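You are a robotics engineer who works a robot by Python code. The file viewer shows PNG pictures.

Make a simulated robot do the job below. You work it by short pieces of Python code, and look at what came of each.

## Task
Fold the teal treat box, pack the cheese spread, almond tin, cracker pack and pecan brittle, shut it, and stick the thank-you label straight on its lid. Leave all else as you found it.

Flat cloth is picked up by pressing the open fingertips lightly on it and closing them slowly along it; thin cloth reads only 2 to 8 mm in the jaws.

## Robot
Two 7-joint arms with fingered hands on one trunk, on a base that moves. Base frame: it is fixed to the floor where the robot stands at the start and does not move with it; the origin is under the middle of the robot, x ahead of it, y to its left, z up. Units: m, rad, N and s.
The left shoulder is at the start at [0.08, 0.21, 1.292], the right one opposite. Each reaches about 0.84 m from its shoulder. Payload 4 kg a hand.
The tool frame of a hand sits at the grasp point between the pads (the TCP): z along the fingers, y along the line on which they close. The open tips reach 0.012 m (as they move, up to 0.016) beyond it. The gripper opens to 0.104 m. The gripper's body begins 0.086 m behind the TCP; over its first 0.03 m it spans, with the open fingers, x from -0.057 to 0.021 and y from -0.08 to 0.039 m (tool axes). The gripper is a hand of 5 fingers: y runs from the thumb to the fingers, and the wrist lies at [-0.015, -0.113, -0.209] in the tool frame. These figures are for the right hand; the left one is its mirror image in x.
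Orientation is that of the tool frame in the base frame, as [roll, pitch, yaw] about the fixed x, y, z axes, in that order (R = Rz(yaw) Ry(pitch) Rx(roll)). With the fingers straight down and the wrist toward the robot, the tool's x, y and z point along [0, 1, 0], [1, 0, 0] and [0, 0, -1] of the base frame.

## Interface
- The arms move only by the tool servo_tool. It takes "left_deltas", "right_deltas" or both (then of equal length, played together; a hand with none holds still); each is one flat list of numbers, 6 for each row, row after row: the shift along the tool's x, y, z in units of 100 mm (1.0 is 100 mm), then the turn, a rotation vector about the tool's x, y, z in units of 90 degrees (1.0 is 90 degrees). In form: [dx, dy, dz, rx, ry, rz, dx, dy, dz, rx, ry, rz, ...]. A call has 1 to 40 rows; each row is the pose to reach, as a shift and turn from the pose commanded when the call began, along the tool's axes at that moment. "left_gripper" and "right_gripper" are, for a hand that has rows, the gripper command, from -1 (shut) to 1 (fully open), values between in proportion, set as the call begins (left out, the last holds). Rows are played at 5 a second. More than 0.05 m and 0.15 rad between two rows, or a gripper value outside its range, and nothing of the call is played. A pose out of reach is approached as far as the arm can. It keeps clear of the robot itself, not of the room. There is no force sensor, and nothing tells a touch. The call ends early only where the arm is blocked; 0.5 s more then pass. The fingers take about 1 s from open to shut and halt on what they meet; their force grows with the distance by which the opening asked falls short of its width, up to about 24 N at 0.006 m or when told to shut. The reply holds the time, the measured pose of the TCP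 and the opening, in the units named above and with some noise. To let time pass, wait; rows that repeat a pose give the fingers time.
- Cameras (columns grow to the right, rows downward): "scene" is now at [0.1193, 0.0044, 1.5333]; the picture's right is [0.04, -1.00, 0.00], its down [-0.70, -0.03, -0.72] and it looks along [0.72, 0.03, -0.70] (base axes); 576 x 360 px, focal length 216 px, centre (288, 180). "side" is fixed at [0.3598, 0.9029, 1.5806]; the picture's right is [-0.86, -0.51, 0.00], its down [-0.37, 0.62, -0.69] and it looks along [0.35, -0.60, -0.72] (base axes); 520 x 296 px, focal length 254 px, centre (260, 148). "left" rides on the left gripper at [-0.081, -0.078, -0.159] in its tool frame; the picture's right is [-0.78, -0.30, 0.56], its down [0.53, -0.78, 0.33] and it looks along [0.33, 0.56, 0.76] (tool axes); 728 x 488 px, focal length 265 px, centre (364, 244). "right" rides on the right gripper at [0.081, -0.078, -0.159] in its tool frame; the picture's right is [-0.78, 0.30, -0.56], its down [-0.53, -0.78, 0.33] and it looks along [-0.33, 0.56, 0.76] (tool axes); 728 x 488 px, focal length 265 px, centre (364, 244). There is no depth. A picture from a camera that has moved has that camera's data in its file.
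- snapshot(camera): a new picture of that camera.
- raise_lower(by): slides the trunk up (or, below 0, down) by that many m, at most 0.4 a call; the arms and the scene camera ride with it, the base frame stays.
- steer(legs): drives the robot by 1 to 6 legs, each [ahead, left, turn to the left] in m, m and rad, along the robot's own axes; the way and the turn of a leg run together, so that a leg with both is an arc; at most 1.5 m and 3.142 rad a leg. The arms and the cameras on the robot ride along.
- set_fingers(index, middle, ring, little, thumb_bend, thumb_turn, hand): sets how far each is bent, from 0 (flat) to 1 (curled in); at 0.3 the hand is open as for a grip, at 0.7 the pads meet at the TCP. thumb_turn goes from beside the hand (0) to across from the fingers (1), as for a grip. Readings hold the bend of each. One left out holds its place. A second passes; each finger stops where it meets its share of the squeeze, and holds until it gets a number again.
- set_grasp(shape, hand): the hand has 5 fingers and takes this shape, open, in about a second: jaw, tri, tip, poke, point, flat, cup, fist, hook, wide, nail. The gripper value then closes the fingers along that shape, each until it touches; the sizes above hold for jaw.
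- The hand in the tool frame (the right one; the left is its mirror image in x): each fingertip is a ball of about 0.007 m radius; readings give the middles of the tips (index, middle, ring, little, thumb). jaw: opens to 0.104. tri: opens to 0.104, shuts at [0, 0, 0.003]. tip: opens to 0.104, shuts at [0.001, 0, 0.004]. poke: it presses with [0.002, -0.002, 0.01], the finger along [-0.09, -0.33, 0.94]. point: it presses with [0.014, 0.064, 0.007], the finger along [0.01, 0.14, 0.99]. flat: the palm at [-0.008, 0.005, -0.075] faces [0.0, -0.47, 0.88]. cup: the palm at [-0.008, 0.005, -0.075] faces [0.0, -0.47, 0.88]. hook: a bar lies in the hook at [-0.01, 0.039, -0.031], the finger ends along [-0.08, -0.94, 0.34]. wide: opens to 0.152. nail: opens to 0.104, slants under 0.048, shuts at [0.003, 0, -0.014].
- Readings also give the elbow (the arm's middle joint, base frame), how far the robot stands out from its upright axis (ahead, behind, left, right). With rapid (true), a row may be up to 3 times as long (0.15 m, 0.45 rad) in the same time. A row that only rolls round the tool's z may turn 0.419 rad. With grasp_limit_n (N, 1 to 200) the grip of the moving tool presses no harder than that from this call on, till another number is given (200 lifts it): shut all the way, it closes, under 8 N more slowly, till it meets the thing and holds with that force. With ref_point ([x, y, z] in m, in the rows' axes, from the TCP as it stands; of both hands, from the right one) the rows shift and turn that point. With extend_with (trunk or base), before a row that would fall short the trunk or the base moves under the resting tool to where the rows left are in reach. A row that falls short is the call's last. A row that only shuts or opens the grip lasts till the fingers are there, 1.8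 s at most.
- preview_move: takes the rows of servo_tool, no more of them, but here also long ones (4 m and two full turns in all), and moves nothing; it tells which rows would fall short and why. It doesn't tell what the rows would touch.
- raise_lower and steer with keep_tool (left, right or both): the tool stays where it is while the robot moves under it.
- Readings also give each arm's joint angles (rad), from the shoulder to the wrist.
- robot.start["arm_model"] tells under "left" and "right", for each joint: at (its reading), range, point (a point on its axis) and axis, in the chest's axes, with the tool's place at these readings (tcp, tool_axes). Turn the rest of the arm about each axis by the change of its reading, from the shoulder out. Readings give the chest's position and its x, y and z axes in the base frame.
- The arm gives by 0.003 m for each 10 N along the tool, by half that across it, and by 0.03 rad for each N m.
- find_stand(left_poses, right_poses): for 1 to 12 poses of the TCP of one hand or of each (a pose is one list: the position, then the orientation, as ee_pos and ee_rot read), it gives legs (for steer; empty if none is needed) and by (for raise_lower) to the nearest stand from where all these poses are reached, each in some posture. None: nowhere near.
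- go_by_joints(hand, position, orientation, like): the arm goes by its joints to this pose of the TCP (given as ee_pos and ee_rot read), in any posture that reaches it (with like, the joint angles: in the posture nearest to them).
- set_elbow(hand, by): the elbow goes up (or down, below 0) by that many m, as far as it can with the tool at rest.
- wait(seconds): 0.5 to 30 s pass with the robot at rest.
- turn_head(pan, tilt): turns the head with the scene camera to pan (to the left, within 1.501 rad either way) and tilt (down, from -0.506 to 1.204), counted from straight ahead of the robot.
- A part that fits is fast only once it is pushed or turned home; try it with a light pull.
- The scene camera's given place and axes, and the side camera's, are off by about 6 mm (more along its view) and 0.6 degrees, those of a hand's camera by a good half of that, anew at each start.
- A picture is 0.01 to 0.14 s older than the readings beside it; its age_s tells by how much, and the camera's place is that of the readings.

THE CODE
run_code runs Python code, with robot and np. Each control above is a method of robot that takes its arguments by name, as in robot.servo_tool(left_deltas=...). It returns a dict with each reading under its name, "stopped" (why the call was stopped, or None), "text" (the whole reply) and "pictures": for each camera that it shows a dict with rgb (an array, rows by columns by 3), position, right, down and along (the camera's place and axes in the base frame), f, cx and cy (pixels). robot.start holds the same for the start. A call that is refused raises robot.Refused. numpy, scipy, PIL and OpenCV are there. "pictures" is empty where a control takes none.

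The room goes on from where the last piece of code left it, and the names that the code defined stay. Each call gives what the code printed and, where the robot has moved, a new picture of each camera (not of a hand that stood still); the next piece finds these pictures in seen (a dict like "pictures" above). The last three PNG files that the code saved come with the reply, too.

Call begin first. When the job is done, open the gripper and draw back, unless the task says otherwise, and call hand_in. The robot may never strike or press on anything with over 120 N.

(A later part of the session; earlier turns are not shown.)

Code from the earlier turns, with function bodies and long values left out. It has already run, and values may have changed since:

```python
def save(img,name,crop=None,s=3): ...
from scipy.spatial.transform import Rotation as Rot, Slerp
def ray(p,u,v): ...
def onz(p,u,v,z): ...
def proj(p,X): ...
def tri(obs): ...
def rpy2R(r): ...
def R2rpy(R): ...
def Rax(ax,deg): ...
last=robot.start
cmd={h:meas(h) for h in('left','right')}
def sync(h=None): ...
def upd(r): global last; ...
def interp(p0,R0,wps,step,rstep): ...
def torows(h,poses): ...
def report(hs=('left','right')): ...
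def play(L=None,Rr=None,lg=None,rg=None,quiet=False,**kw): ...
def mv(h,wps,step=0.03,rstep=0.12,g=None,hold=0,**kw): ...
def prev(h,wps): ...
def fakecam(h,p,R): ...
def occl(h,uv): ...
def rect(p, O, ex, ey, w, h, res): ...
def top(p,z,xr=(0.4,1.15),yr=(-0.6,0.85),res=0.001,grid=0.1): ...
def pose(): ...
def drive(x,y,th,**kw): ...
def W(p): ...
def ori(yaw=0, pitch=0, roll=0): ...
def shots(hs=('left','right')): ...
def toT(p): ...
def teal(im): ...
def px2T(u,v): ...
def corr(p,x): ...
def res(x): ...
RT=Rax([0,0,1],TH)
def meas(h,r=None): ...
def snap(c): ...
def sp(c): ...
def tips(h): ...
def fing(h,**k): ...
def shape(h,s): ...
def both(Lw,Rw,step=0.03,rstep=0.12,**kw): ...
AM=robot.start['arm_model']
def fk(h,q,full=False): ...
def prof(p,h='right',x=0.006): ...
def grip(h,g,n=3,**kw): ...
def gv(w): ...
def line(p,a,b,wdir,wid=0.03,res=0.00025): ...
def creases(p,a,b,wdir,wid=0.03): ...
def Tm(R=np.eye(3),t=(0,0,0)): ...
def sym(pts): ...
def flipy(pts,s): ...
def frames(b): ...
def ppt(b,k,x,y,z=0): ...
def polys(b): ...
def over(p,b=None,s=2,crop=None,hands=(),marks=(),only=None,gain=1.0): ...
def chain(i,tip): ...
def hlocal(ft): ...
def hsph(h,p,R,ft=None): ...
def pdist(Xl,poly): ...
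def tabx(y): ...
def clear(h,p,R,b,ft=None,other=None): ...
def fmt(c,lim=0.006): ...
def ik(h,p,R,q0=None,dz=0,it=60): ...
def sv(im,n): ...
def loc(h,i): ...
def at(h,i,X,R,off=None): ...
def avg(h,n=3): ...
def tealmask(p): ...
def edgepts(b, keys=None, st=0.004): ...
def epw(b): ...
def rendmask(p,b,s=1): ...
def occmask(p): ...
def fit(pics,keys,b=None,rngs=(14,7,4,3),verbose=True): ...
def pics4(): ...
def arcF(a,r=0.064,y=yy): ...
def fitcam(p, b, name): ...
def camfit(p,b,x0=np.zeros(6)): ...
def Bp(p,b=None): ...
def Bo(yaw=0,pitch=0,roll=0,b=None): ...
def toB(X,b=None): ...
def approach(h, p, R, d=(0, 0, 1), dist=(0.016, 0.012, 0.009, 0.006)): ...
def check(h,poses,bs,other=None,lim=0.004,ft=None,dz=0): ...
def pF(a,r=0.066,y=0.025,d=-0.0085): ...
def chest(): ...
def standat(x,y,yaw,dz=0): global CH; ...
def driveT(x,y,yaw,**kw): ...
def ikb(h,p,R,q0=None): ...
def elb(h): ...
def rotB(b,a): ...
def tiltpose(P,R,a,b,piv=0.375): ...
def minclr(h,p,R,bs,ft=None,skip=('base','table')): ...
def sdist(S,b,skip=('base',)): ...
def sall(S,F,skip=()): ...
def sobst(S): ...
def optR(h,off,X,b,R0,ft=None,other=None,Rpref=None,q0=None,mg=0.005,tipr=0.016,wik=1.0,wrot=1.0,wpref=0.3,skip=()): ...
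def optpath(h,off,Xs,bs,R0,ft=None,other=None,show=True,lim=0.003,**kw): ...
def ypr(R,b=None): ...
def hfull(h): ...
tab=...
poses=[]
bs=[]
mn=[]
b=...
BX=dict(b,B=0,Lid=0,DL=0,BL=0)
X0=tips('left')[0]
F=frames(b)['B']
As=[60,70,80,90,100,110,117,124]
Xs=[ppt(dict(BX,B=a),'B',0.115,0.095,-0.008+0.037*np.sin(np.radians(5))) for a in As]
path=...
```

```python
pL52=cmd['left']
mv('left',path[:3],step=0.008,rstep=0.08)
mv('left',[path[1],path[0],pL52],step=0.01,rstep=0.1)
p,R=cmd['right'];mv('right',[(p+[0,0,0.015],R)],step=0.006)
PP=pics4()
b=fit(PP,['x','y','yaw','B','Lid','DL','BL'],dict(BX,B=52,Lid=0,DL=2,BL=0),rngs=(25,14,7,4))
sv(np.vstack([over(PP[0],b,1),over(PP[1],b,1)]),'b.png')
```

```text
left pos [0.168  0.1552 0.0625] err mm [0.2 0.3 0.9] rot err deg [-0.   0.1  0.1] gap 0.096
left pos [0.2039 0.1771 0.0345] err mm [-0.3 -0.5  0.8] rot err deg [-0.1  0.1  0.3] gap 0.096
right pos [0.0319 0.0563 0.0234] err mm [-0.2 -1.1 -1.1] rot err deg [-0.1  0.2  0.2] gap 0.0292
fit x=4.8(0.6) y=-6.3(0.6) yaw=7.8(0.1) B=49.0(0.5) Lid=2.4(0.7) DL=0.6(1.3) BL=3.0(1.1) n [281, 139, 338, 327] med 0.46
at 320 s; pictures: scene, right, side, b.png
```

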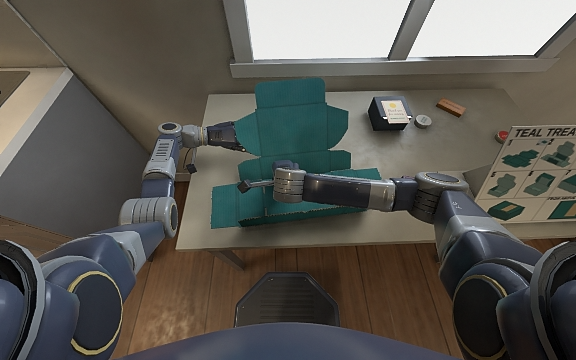

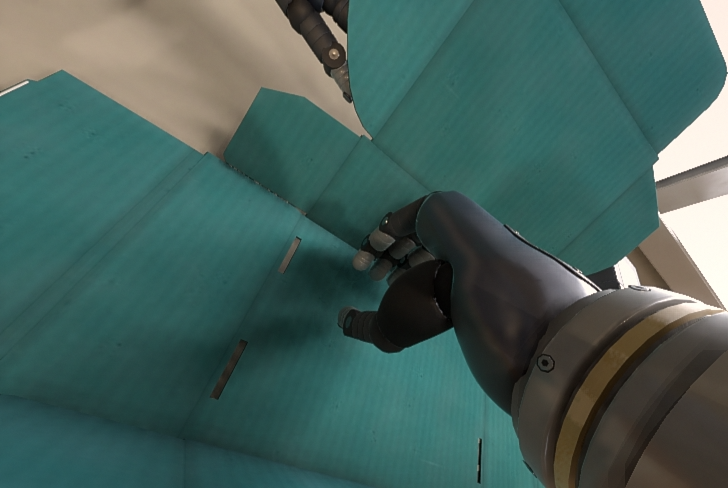

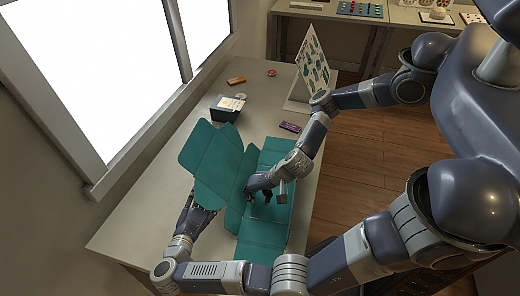

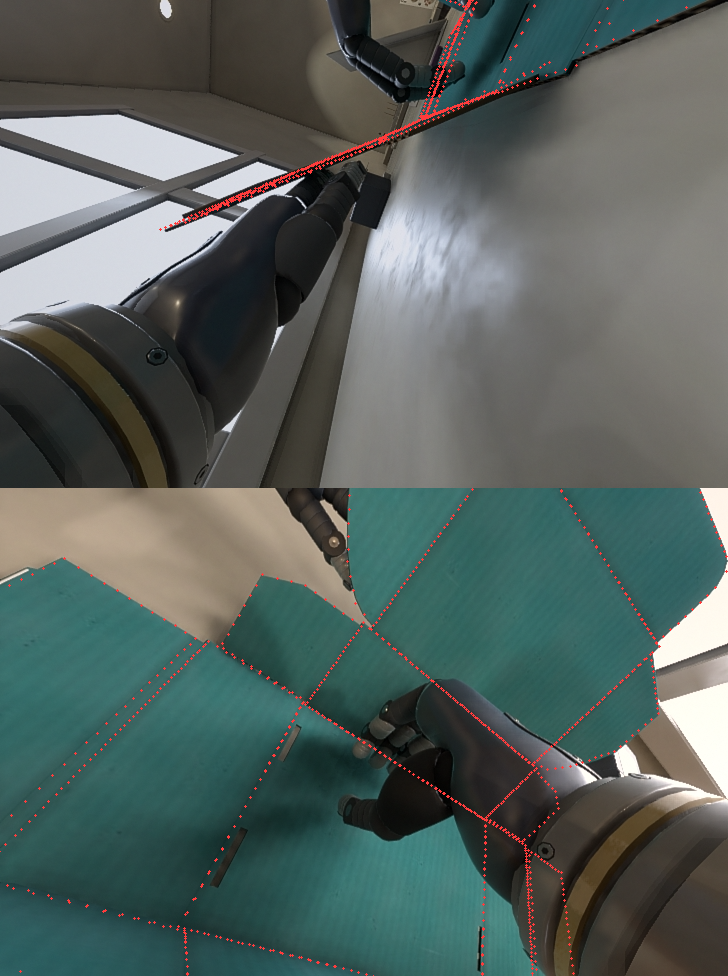

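```python
BX=dict(b,B=0,Lid=0,DL=0,BL=0)
RRh=Bo(0,0,0);PRh=Bp((-0.027,0.085,0.0135))
print(fmt(clear('right',PRh,RRh,dict(BX,B=122,Lid=4)),0.005))
mv('right',[(PRh+[0,0,0.012],RRh)],step=0.01,quiet=True)
mv('right',[(PRh-[0,0,0.006],RRh)],step=0.004);print(tips('right')[[0,1,4]])
As=[56,66,78,90,105]
def XB(a,r=0.115,y=0.092): return ppt(dict(BX,B=a),'B',r,y,-0.008+(r-0.0783)*np.sin(np.radians(5)))
path=optpath('left',loc('left',0),[XB(a) for a in As],[dict(BX,B=a,Lid=5,DL=8,BL=4) for a in As],meas('left')[1],other=hfull('right'),mg=0.002,wrot=3)
mv('left',path,step=0.012,rstep=0.1)
PP=pics4()
b=fit(PP,['x','y','yaw','B','Lid','DL','BL'],dict(BX,B=100,Lid=5,DL=4,BL=0),rngs=(25,14,7,4))
sv(np.vstack([over(PP[0],b,1),over(PP[1],b,1)]),'b.png')
```

```text
Lid/middle1:-5 F/thumb2:-3 F/thumb1:-3 Lid/palm:-3 Lid/index1:-2 Lid/ring1:-2 base/index3:-0 base/middle3:0 F/thumb3:1 base/thumb3:1 table/index3:2 T/wrist:2 table/middle3:2 Lid/little1:3 table/thumb3:3 base/ring3:4
right pos [-0.033   0.0722  0.0141] err mm [ 0.5 -2.1  6.6] rot err deg [0.3 0.1 0.2] gap 0.0291
[[-0.0123  0.0808  0.0108]
 [-0.0087  0.0644  0.0101]
 [-0.0561  0.069   0.0115]]
[0.145 0.092 0.094] ypr [-120, 32, 33] lim 0.22 c13.2 Lid/index3:-4 Lid/index2:-4 DL/index3:-4 DL/index2:-4 DL/index1:-1 DL/thumb3:-1
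[0.128 0.092 0.104] ypr [-127, 27, 32] lim 0.28 c1.7 Lid/index3:-2 Lid/index2:-2 DL/index3:-2 DL/index2:-2 DL/thumb3:1
[0.105 0.092 0.112] ypr [-132, 27, 33] lim 0.30 c0.1 Lid/index3:-0 Lid/index2:1 DL/index3:1 DL/index2:1 DL/thumb3:2
[0.081 0.092 0.116] ypr [-135, 26, 33] lim 0.30 c0.1 Lid/index3:-0 DL/thumb3:2
[0.051 0.092 0.113] ypr [-138, 24, 33] lim 0.30 c0.1 Lid/index3:-0 DL/thumb3:2 other index1/index3:35
left pos [0.1116 0.1385 0.0622] err mm [-1.3  0.   0.6] rot err deg [-0.2 -0.4  0. ] gap 0.0
fit x=3.5(0.5) y=-6.4(0.4) yaw=8.3(0.1) B=107.6(0.8) Lid=1.6(1.1) DL=0.6(2.3) BL=2.4(1.7) n [330, 231, 158, 319] med 0.58
at 326 s; pictures: scene, right, left, side, b.png
```

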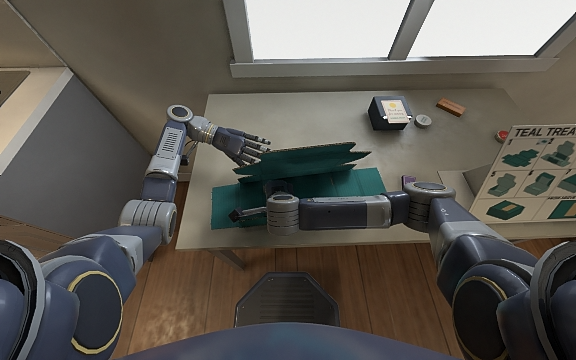

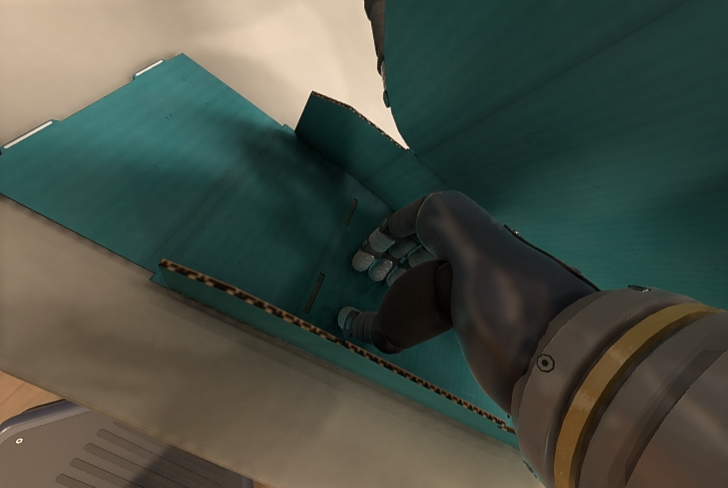

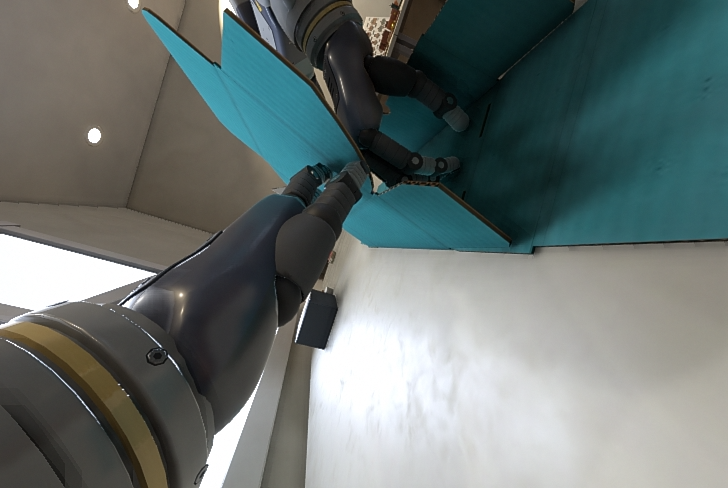

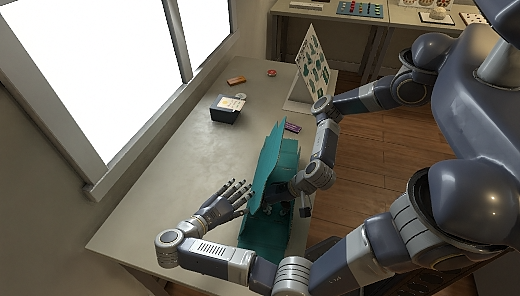

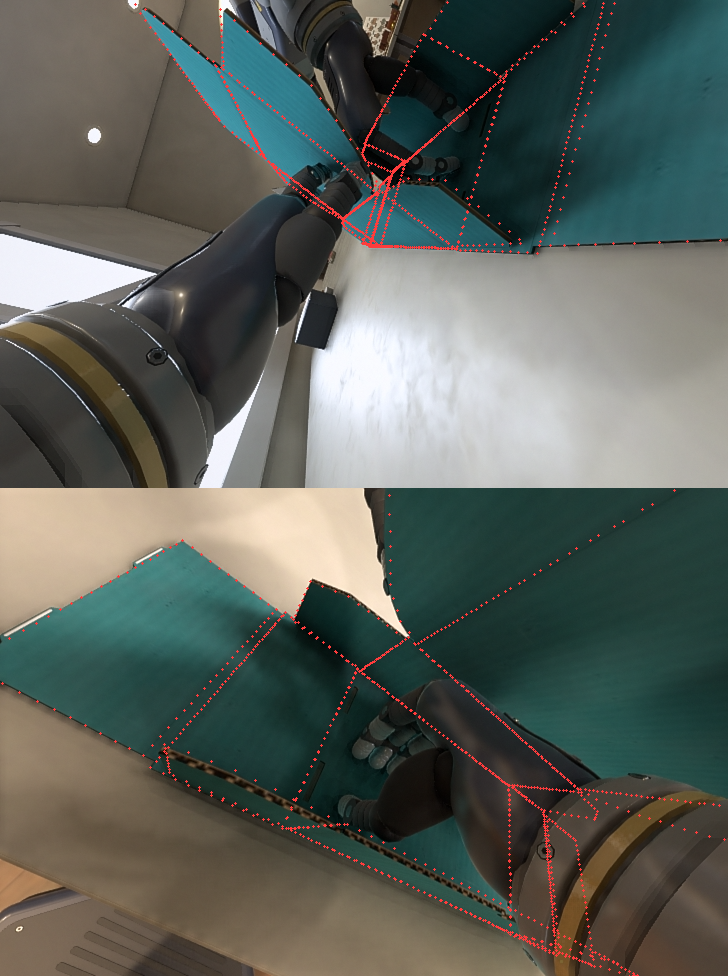

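```python
BX=dict(b,B=0,Lid=0,DL=0,BL=0)
As=[111,116]
path2=optpath('left',loc('left',0),[XB(a,0.112) for a in As],[dict(BX,B=a,Lid=5,DL=8,BL=4) for a in As],meas('left')[1],mg=0.002,wrot=3)
mv('left',path2,step=0.005,rstep=0.1)
PP=pics4()
b=fit(PP,['x','y','yaw','B','Lid','F'],dict(b,B=118,F=85),rngs=(14,7,4))
mv('left',[path[4],path[3],path[2]],step=0.01,rstep=0.1)
PP=pics4()
b=fit(PP,['x','y','yaw','B','Lid','DL','BL','F'],dict(b,B=88),rngs=(25,14,7,4))
sv(np.vstack([over(PP[0],b,1),over(PP[1],b,1)]),'b.png')
```

```text
[0.041 0.092 0.107] ypr [-140, 24, 33] lim 0.30 c0.0 Lid/index3:-0 DL/thumb3:2
[0.032 0.092 0.104] ypr [-141, 23, 33] lim 0.30 c0.0 Lid/index3:-0 DL/thumb3:2
left pos [0.0967 0.1336 0.0524] err mm [-1.9  0.4  3.4] rot err deg [-0.6  0.2 -0.3] gap 0.0959
fit x=4.3(0.4) y=-6.4(0.4) yaw=8.5(0.1) B=117.7(0.5) Lid=2.0(0.6) F=85.8(2.1) n [303, 225, 103, 271] med 0.55
left pos [0.1567 0.1506 0.057 ] err mm [-2.2 -1.  -0.2] rot err deg [-0.4 -0.2 -0.6] gap 0.0
fit x=3.1(0.3) y=-6.9(0.4) yaw=8.2(0.1) B=81.0(0.8) Lid=0.5(1.1) DL=1.0(0.8) BL=2.9(2.5) F=86.6(2.7) n [398, 258, 279, 252] med 0.53
at 330 s; pictures: scene, left, side, b.png
```

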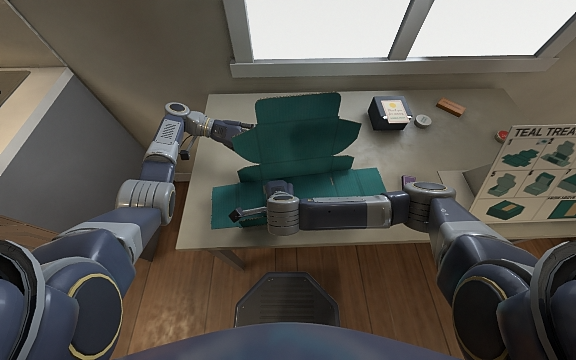

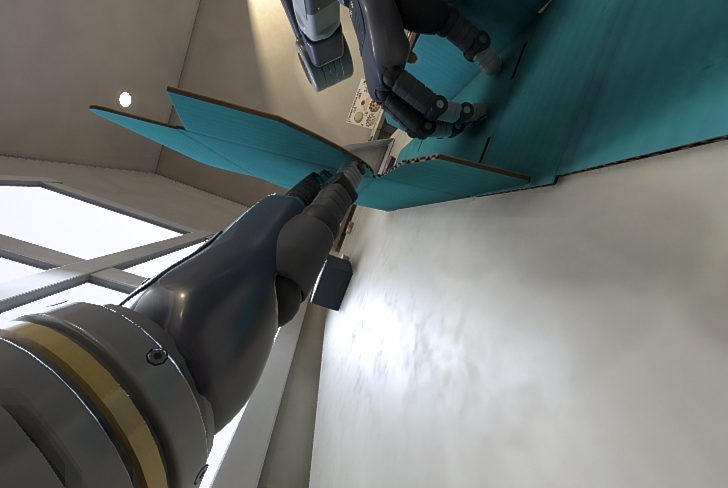

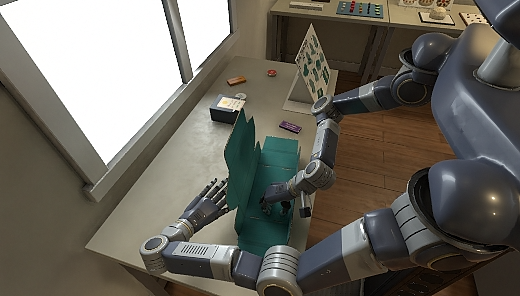

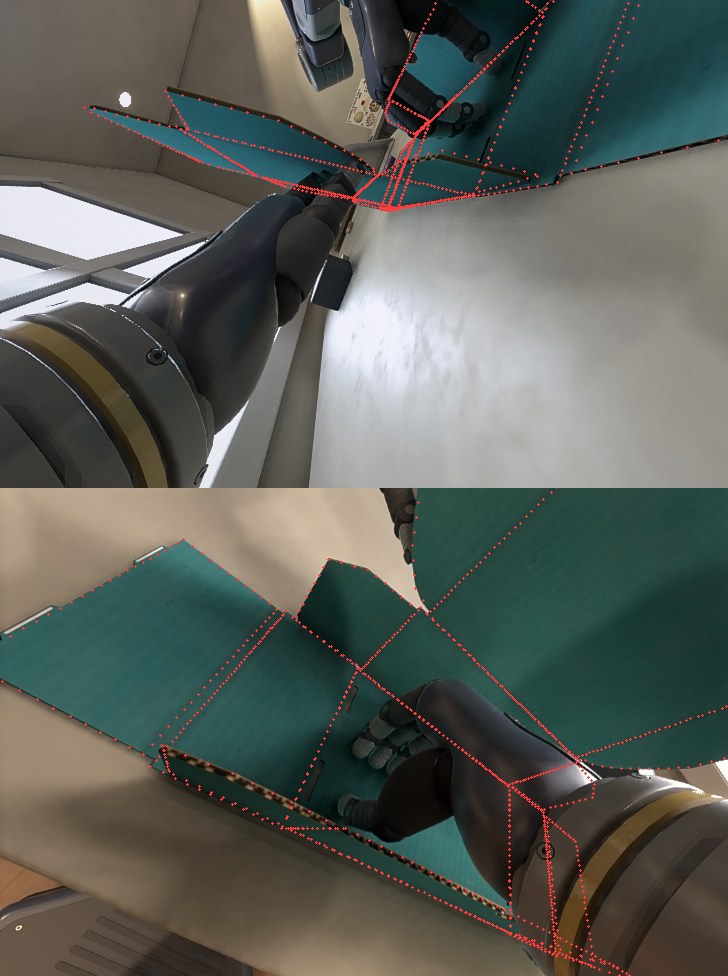

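```python
mv('left',[path[1]],step=0.01,rstep=0.1)
PP=pics4()
b=fit(PP,['x','y','yaw','B','Lid','DL','BL','F'],dict(b,B=80),rngs=(25,14,7,4))
sv(np.vstack([over(PP[0],b,1),over(PP[1],b,1)]),'b.png')
```

```text
left pos [0.1765 0.1599 0.0474] err mm [ 0.5  0.8 -0.3] rot err deg [ 0.1 -0.   0. ] gap 0.0958
fit x=2.6(0.3) y=-5.8(0.6) yaw=8.1(0.1) B=70.8(0.8) Lid=2.0(1.1) DL=0.6(0.7) BL=3.0(3.7) F=86.7(2.9) n [410, 266, 293, 246] med 0.55
at 332 s; pictures: scene, left, side, b.png
```

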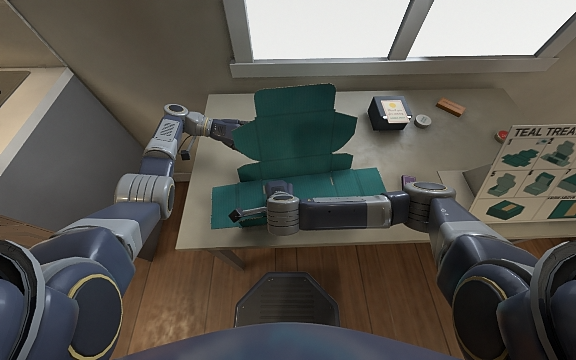

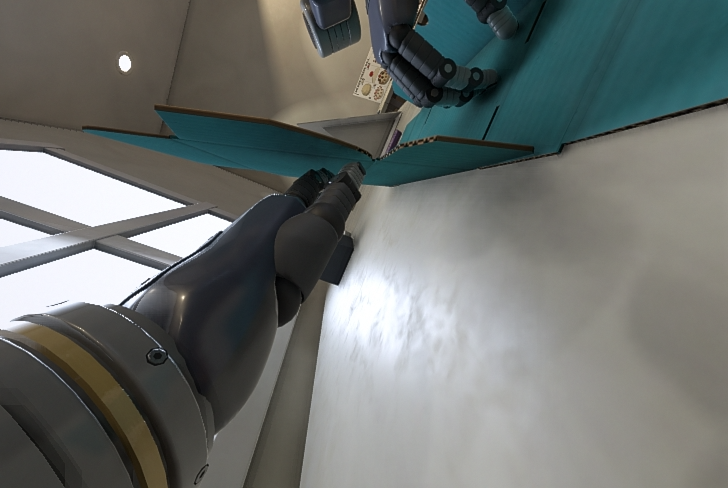

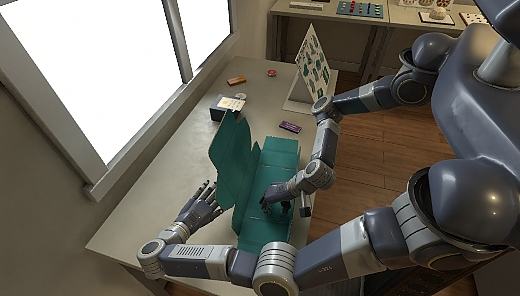

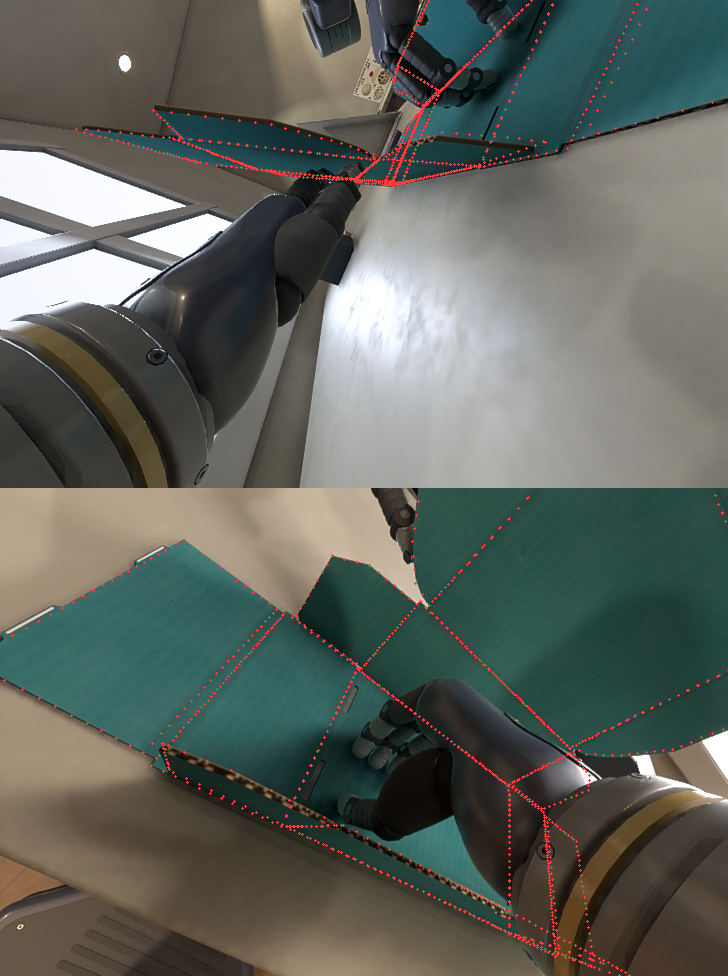

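```python
mv('left',[path[0]],step=0.01,rstep=0.1)
PP=pics4()
b=fit(PP,['x','y','yaw','B','Lid','DL','BL','F'],dict(b,B=68),rngs=(25,14,7,4))
print(fmt(clear('left',*meas('left'),b),0.012))
upd(robot.wait(seconds=10))
PP=pics4()
b=fit(PP,['x','y','yaw','B','Lid','DL','BL','F'],b,rngs=(14,7,4))
sv(np.vstack([over(PP[0],b,1),over(PP[1],b,1)]),'b.png')
```

```text
left pos [0.1837 0.1631 0.0312] err mm [-0.9 -0.2 -0.2] rot err deg [0.1 0.  0.1] gap 0.0958
fit x=2.5(0.4) y=-6.8(0.3) yaw=8.2(0.1) B=69.8(0.7) Lid=3.4(0.9) DL=1.6(0.7) BL=0.9(0.9) F=87.0(2.7) n [461, 256, 295, 271] med 0.57

fit x=4.0(0.3) y=-6.8(0.4) yaw=8.2(0.1) B=70.9(0.6) Lid=2.2(0.8) DL=1.3(0.6) BL=0.6(0.9) F=85.7(2.6) n [464, 266, 287, 285] med 0.57
at 342 s; pictures: scene, left, side, b.png
```

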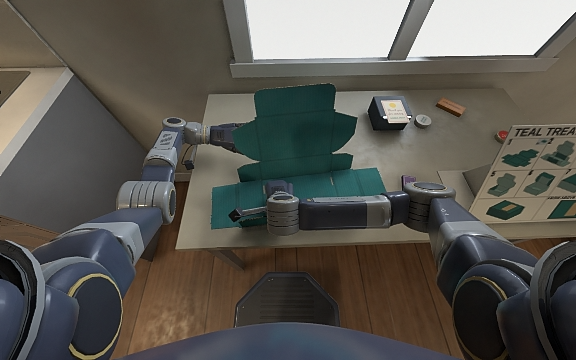

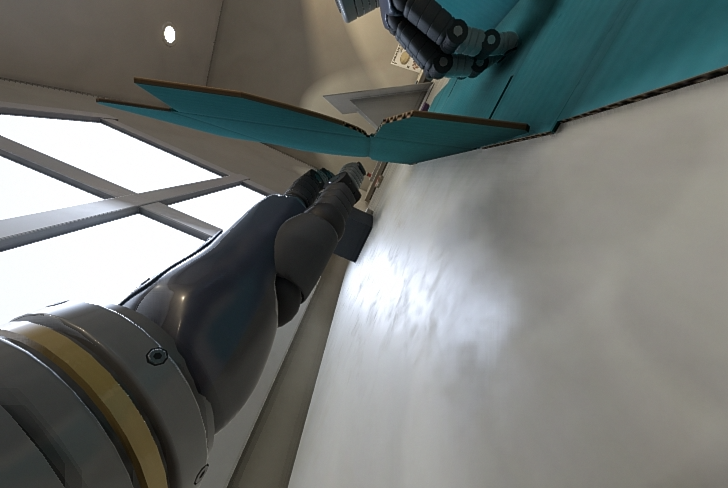

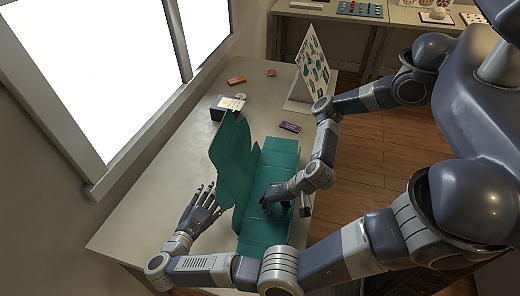

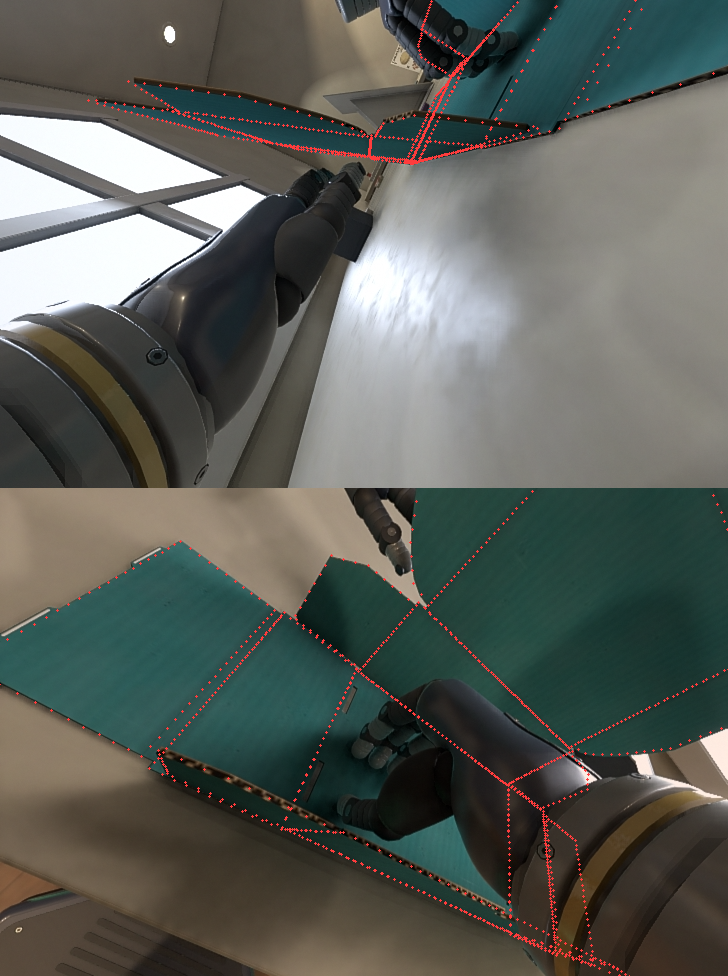

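```python
BX=dict(b,F=88,DL=0,BL=0,Lid=2)
p,R=cmd['right'];mv('right',[(p+[0.008,0,0.02],R),(p+[0.008,0,0.11],R),(Bp((-0.17,0.09,0.13)),Bo(0,10,0))],step=0.012)
grip('right',1.0,5);fing('right',thumb_turn=0.0,thumb_bend=0.65);upd(robot.wait(seconds=3.5))
print(last['right_fingertips'],last['right_bend'])
PP=pics4();BX=fit(PP,['x','y','yaw','B','Lid','F'],BX,rngs=(14,7,4))
Rs=Bo(0,22,0)
ps=at('right',1,Bp((-0.0764-0.0095,0.075,0.013)),Rs)
check('right',[ps,ps],[BX,dict(BX,B=140,Lid=4)],hfull('left'),0.012)
```

```text
right pos [-0.1767  0.0566  0.1297] err mm [ 0.5 -1.2 -0.3] rot err deg [0.  0.3 0.1] gap 0.0328
[[0.0068, 0.0577, 0.0032], [-0.0107, 0.0589, 0.0039], [-0.0268, 0.0588, -0.0001], [-0.0437, 0.0578, -0.0189], [0.0433, -0.0166, -0.0029]] [0.3, 0.3, 0.3, 0.3, 0.66, 0.72]
fit x=5.5(0.4) y=-9.0(0.6) yaw=8.7(0.1) B=71.9(0.4) Lid=0.9(0.6) F=85.7(1.1) n [515, 271, 156, 348] med 0.37
  [-0.142  0.086 -0.005] ik 0.000/0.16 F/middle3:-0 F/middle2:-0 F/ring3:2 F/index3:2 table/middle3:6 F/ring2:6 table/index3:6 base/middle3:7 base/index3:8 F/little3:8 table/ring3:9 F/middle1:10 base/ring3:11 table/thumb3:11 F/index2:12
  [-0.142  0.086 -0.005] ik 0.000/0.15 F/middle3:-0 F/middle2:-0 F/ring3:2 F/index3:2 table/middle3:6 F/ring2:6 table/index3:6 base/middle3:7 base/index3:8 F/little3:8 table/ring3:9 F/middle1:10 base/ring3:11 table/thumb3:11 F/index2:12
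at 358 s; pictures: scene, right, side
```

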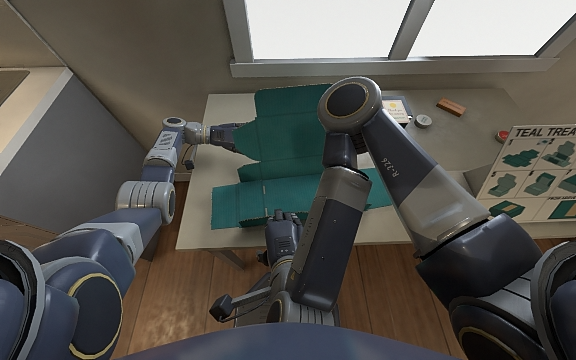

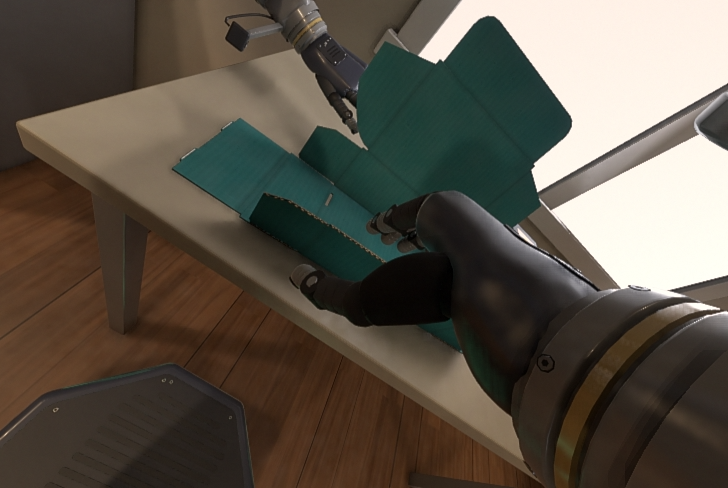

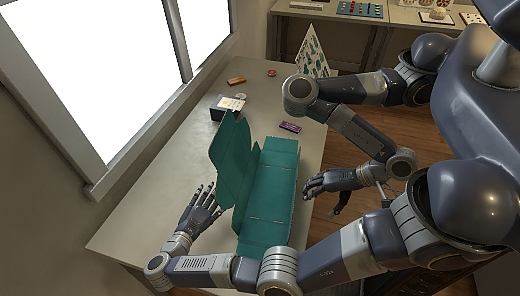

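```python
print(last['right_joint angles'],elb('right'),last['left_joint angles'],elb('left'))
mv('right',[(Bp((-0.15,-0.05,0.14)),Bo(35,10,0))],step=0.02)
print(last['right_joint angles'],elb('right'))
shape('right','point')
r=upd(robot.set_elbow(hand='right',by=-0.15));print(r['stopped'],last['right_joint angles'],elb('right'));report()
```

```text
[-0.429, 1.428, -2.046, 2.248, 0.738, -2.018, 2.585] [-0.0461 -0.0689  0.3898] [0.34, 0.888, -0.347, 0.33, 1.569, -1.616, -2.464] [-0.1159  0.3273  0.2168]
right pos [-0.1592 -0.0038  0.1334] err mm [-24.   77.3  -6.6] rot err deg [  0.   -0.1 -19.8] gap 0.0708
[-0.185, 1.623, -2.424, 2.52, 0.358, -1.745, 2.543] [-0.0287 -0.1349  0.4527]
None [0.302, 1.126, -2.299, 2.517, -0.04, -1.861, 1.85] [-0.0623 -0.2742  0.308 ]
left pos [0.1849 0.1639 0.0303] err mm [ 0.3  0.6 -1.1] rot err deg [0.  0.1 0.1] gap 0.0958
right pos [-0.1596 -0.0039  0.1335] err mm [-24.3  77.2  -6.5] rot err deg [ -0.   -0.  -19.8] gap 0.0
at 363 s; pictures: scene, right, side
```

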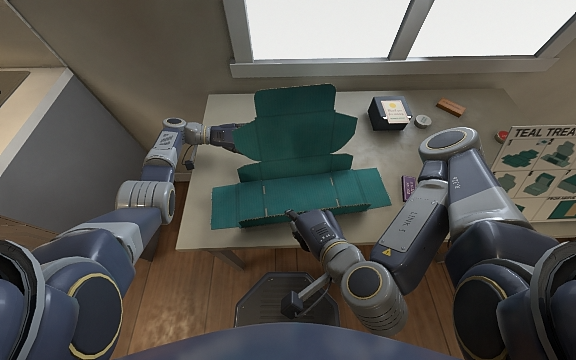

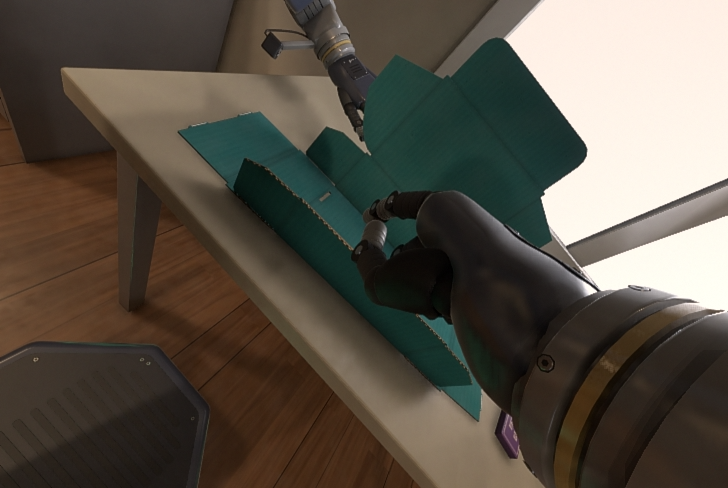

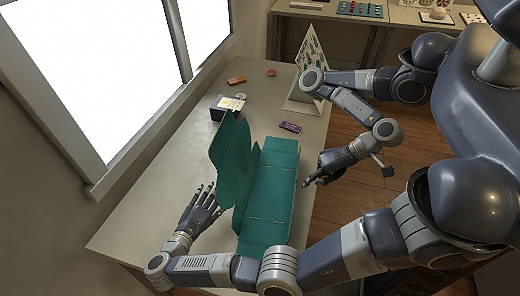

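```python
sync('right')
_play=play
def play(L=None,Rr=None,lg=None,rg=None,quiet=False,**kw):
    n=max(len(L) if L else 0,len(Rr) if Rr else 0)
    if L: L=L+[L[-1]]*(n-len(L))
    if Rr: Rr=Rr+[Rr[-1]]*(n-len(Rr))
    hs=[h for h,x in(('left',L),('right',Rr)) if x]
    for i in range(0,n,40):
        ok=_play(L[i:i+40] if L else None,Rr[i:i+40] if Rr else None,lg if i==0 else None,rg if i==0 else None,True,**kw)
        if not ok: raise RuntimeError('stopped')
        odd=[l for l in last['text'].split('\n') if not l.startswith(('time_s','left_','right_','trunk travel','robot x','stands out','chest','head pan','at '))]
        if odd: print('NOTE',odd)
        bad=any(np.linalg.norm(meas(h)[0]-cmd[h][0])>0.015 or Rot.from_matrix(meas(h)[1].T@cmd[h][1]).magnitude()>0.07 for h in hs)
        if bad or any('short' in l for l in odd):
            report(hs)
            for h in hs: sync(h)
            raise RuntimeError('fell short')
    if not quiet: report(hs)
    return True
upd(robot.wait(seconds=1.5))
Rs=Bo(25,12,0)
ps=at('right',0,Bp((-0.0764-0.0095,0.07,0.012)),Rs)
check('right',[(ps[0]+[-0.03,0,0.1],Rs),(ps[0]+[-0.02,0,0.0],Rs),ps,ps],[BX]*3+[dict(BX,B=140,Lid=4)],hfull('left'),0.012)
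prev('right',[(ps[0]+[-0.03,0,0.1],Rs),(ps[0]+[-0.02,0,0.0],Rs),ps])
```

```text
[-0.166  0.036  0.099] ik 0.000/0.02 
  [-0.156  0.035 -0.001] ik 0.112/0.00 table/index3:5
  [-0.136  0.032 -0.001] ik 0.069/0.00 F/index3:0 table/index3:5 F/index2:5 base/index3:6
  [-0.136  0.032 -0.001] ik 0.069/0.00 F/index3:0 table/index3:5 F/index2:5 base/index3:6
right hand would fall short: row 2, 3 (row 2: joint 3 at its end (1 is at the shoulder); short by 0.089 m and 0.0 rad; another posture of the arm reaches the last pose; with extend_with the robot looks for a place from which the rows are in reach)
right fingertips at the last pose, as now bent (base frame): [[0.492, 0.471, 0.813], [0.452, 0.397, 0.855], [0.46, 0.384, 0.86], [0.468, 0.375, 0.864], [0.462, 0.447, 0.832]]
at 364 s; pictures: scene, side
```

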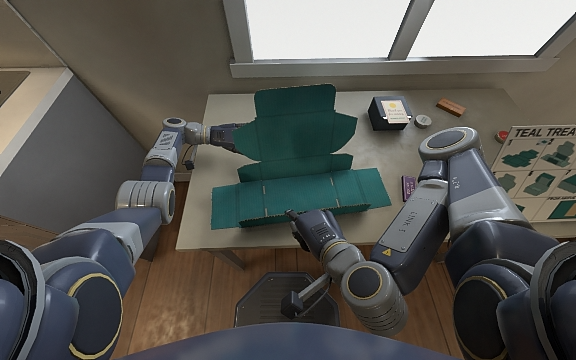

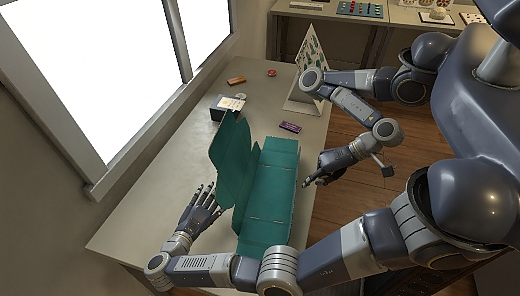

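```python
p,R=cmd['left']
mv('left',[(p+[0.0,0.11,0.03],Bo(-105,25,20)),(Bp((0.08,0.30,0.13)),Bo(-70,10,0))],step=0.02)
driveT(-0.60,0.04,-3)
p,R=meas('right');print(p,last['right_joint angles'])
pt=np.array([-0.21,-0.10,0.16]);Rt=ori(10,10,0)
r=upd(robot.go_by_joints(hand='right',position=[float(v) for v in W(pt)],orientation=[float(v) for v in R2rpy(RT@Rt)],like=[-0.3,0.3,0.18,2.0,-0.15,-1.6,0.1]));sync()
print(r['stopped'],last['right_joint angles'],elb('right'),last['left_joint angles'],meas('right')[0])
shape('left','point')
```

```text
NOTE ["left joints allow a turn about the tool's z of: [2.443, -2.269]"]
left pos [0.0391 0.301  0.1285] err mm [-0.2  1.4 -1.5] rot err deg [-0.1 -0.3  0.2] gap 0.0958
None [-0.0112  0.361   0.157 ]
[-0.3621 -0.0117  0.1344] [0.304, 1.129, -2.293, 2.519, -0.035, -1.859, 1.85]
None [1.501, -0.728, -1.421, 2.339, -0.262, -1.419, -0.707] [-0.557   0.0258  0.2002] [0.908, 0.489, -0.447, 1.66, 1.094, -1.843, -1.105] [-0.2102 -0.0985  0.1611]
at 375 s; pictures: scene, right, left, side
```

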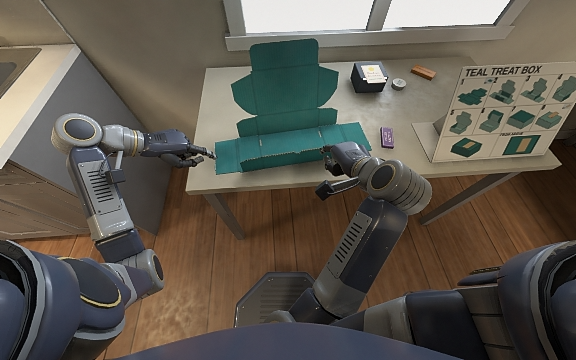

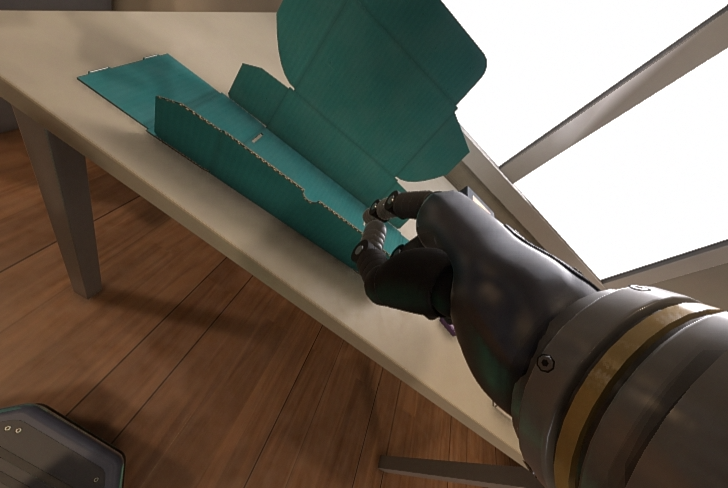

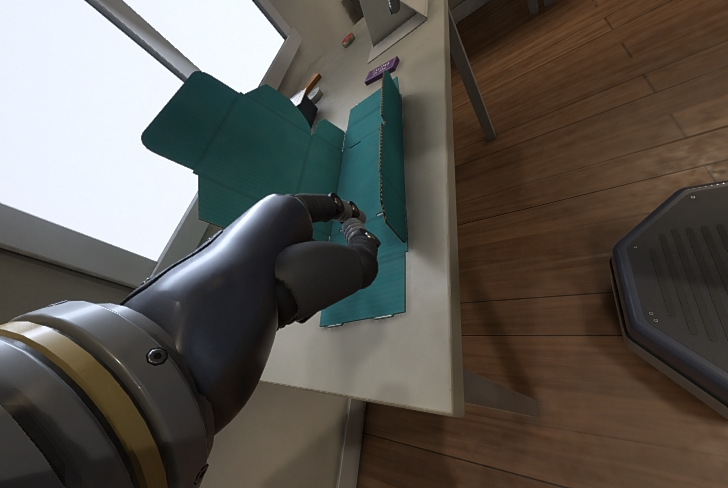

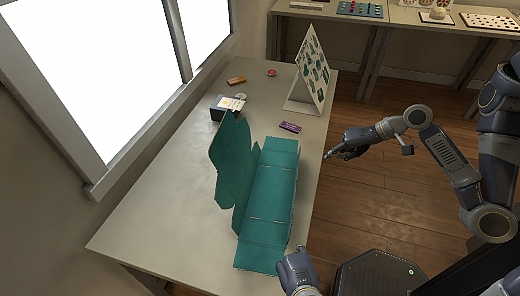

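```python
pt=np.array([-0.17,-0.12,0.13]);Rt=ori(5,5,0)
q,e,m=ik('right',pt,Rt,AM['right']['at']);print(q,e,m)
r=upd(robot.go_by_joints(hand='right',position=[float(v) for v in W(pt)],orientation=[float(v) for v in R2rpy(RT@Rt)],like=[float(v) for v in q]));sync()
print(r['stopped'],last['right_joint angles'],elb('right'),meas('right')[0])
print(r['text'][:300])
```

```text
[-0.3415  0.1224  0.1817  2.1378 -0.0356 -1.5252  0.0093] 5.312554158648477e-07 0.4278776358228815
None [-0.297, 0.129, 0.133, 2.138, -0.035, -1.539, 0.012] [-0.5189 -0.1678  0.1208] [-0.1692 -0.1212  0.1296]
time_s: 379.0
left_ee_pos: [0.3855, 0.6889, 0.9289]
left_ee_rot: [2.963, 0.003, 0.654]
left_finger_gap: 0.0001
left_shape: point
left_bend: [0.29, 1.0, 1.0, 1.0, 0.99, 0.87]
left_fingertips: [[-0.0145, 0.0626, -0.0002], [0.0098, -0.0065, -0.0583], [0.025, -0.009, -0.0636], [0.0368, -0.0102, -0.067],
at 379 s; pictures: scene, right, side
```

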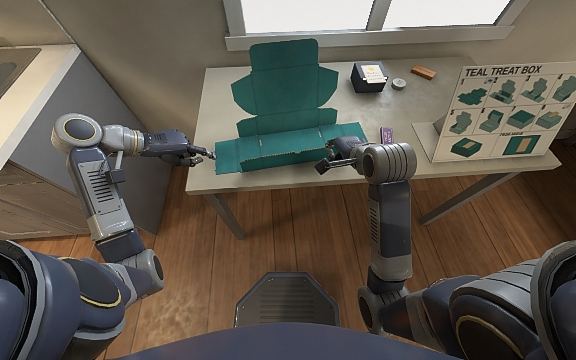

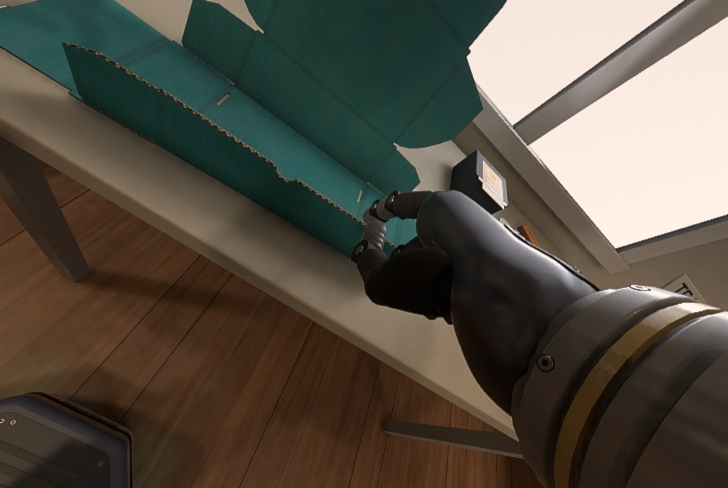

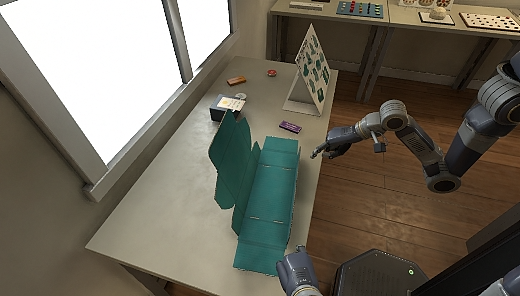

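```python
for st in [(-0.47,0.05,-10,-0.07),(-0.46,0.03,-12,-0.05)]:
    standat(*st);print(st)
    Rs=Bo(20,25,0);ps=at('right',0,Bp((-0.0764-0.0095,0.07,0.012)),Rs)
    check('right',[(ps[0]+[-0.03,0,0.06],Rs),ps],[BX,dict(BX,B=140,Lid=4)],None,0.008)
    As=[62,72,85,100,115,128,140]
    path=optpath('left',loc('left',0),[ppt(dict(BX,B=a),'B',0.068,0.075,-0.0085) for a in As],[dict(BX,B=max(a,71)) for a in As],Bo(-110,20,20),mg=0.004,wrot=2)
CH=None
```

```text
(-0.47, 0.05, -10, -0.07)
  [-0.165  0.042  0.046] ik 0.000/0.48 
  [-0.135  0.038 -0.014] ik 0.000/0.72 F/index3:0 table/thumb3:3 table/thumb2:3 table/index3:5 base/index3:6
[0.116 0.075 0.057] ypr [-115, 25, 14] lim 0.42 c0.3 
[0.105 0.075 0.063] ypr [-103, 25, -6] lim 0.29 c0.9 B/index3:0 Lid/index3:0 Lid/index2:0 B/index2:2 Lid/index1:3
[0.091 0.075 0.068] ypr [-103, 25, -6] lim 0.34 c0.0 B/index3:0 Lid/index3:2
[0.073 0.075 0.069] ypr [-103, 25, -6] lim 0.33 c0.0 B/index3:0
[0.055 0.075 0.066] ypr [-103, 25, -6] lim 0.32 c0.0 B/index3:0
[0.041 0.075 0.06 ] ypr [-103, 25, -6] lim 0.32 c0.0 B/index3:0
[0.03  0.075 0.051] ypr [-103, 25, -6] lim 0.33 c0.0 B/index3:0
(-0.46, 0.03, -12, -0.05)
  [-0.165  0.042  0.046] ik 0.000/0.57 
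  [-0.135  0.038 -0.014] ik 0.000/0.75 F/index3:0 table/thumb3:3 table/thumb2:3 table/index3:5 base/index3:6
[0.116 0.075 0.057] ypr [-115, 25, 14] lim 0.38 c0.3 
[0.105 0.075 0.063] ypr [-105, 24, -5] lim 0.29 c0.8 B/index3:0 Lid/index3:0 Lid/index2:0 B/index2:2 Lid/index1:3
[0.091 0.075 0.068] ypr [-105, 24, -5] lim 0.30 c0.0 B/index3:0 Lid/index3:2
[0.073 0.075 0.069] ypr [-105, 24, -5] lim 0.30 c0.0 B/index3:0
[0.055 0.075 0.066] ypr [-105, 24, -5] lim 0.30 c0.0 B/index3:0
[0.041 0.075 0.06 ] ypr [-105, 24, -5] lim 0.30 c0.0 B/index3:0
[0.03  0.075 0.051] ypr [-105, 24, -5] lim 0.31 c0.0 B/index3:0
at 379 s; pictures: none, as the robot has not moved
```

```python
_p2=play
def play(*a,**k):
    import io,contextlib
    buf=io.StringIO()
    try:
        with contextlib.redirect_stdout(buf): return _p2(*a,**k)
    finally:
        for l in buf.getvalue().split('\n'):
            if l and not (l.startswith('NOTE') and l.count("joints allow a turn")==l.count('", "')+l.count("', '")+l.count("\", '")+l.count("', \"")+1): print(l)
both([(cmd['left'][0]+[0,0.02,0.03],cmd['left'][1])],[(cmd['right'][0]+[-0.02,0,0.03],ori(25,20,0))])
driveT(-0.468,0.045,-10)
upd(robot.turn_head(pan=0.1,tilt=1.0))
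PP=pics4();BX=fit(PP,['x','y','yaw','B','Lid','F'],BX,rngs=(14,7,4))
Rs=Bo(20,22,0);ps=at('right',0,Bp((-0.0764-0.0105,0.07,0.013)),Rs)
prev('right',[(ps[0]+[-0.035,0,0.13],Rs),(ps[0]+[-0.02,0,0.0],Rs),ps])
```

```text
left pos [-0.1522  0.3031  0.1581] err mm [-1.5  0.4 -0.8] rot err deg [0. 0. 0.] gap 0.0001
right pos [-0.1906 -0.1193  0.1608] err mm [-1.4  2.   1.2] rot err deg [ 0.  -0.2 -0.1] gap 0.0
None [0.1211 0.3863 0.023 ]
fit x=3.5(0.3) y=-8.2(0.5) yaw=8.5(0.1) B=73.5(1.0) Lid=-0.9(1.5) F=88.0(0.4) n [430, 384, 479, 410] med 0.39
every row is in reach
right fingertips at the last pose, as now bent (base frame): [[0.488, 0.471, 0.813], [0.437, 0.397, 0.841], [0.444, 0.383, 0.845], [0.45, 0.373, 0.848], [0.454, 0.448, 0.826]]
at 384 s; pictures: scene, right, left, side
```

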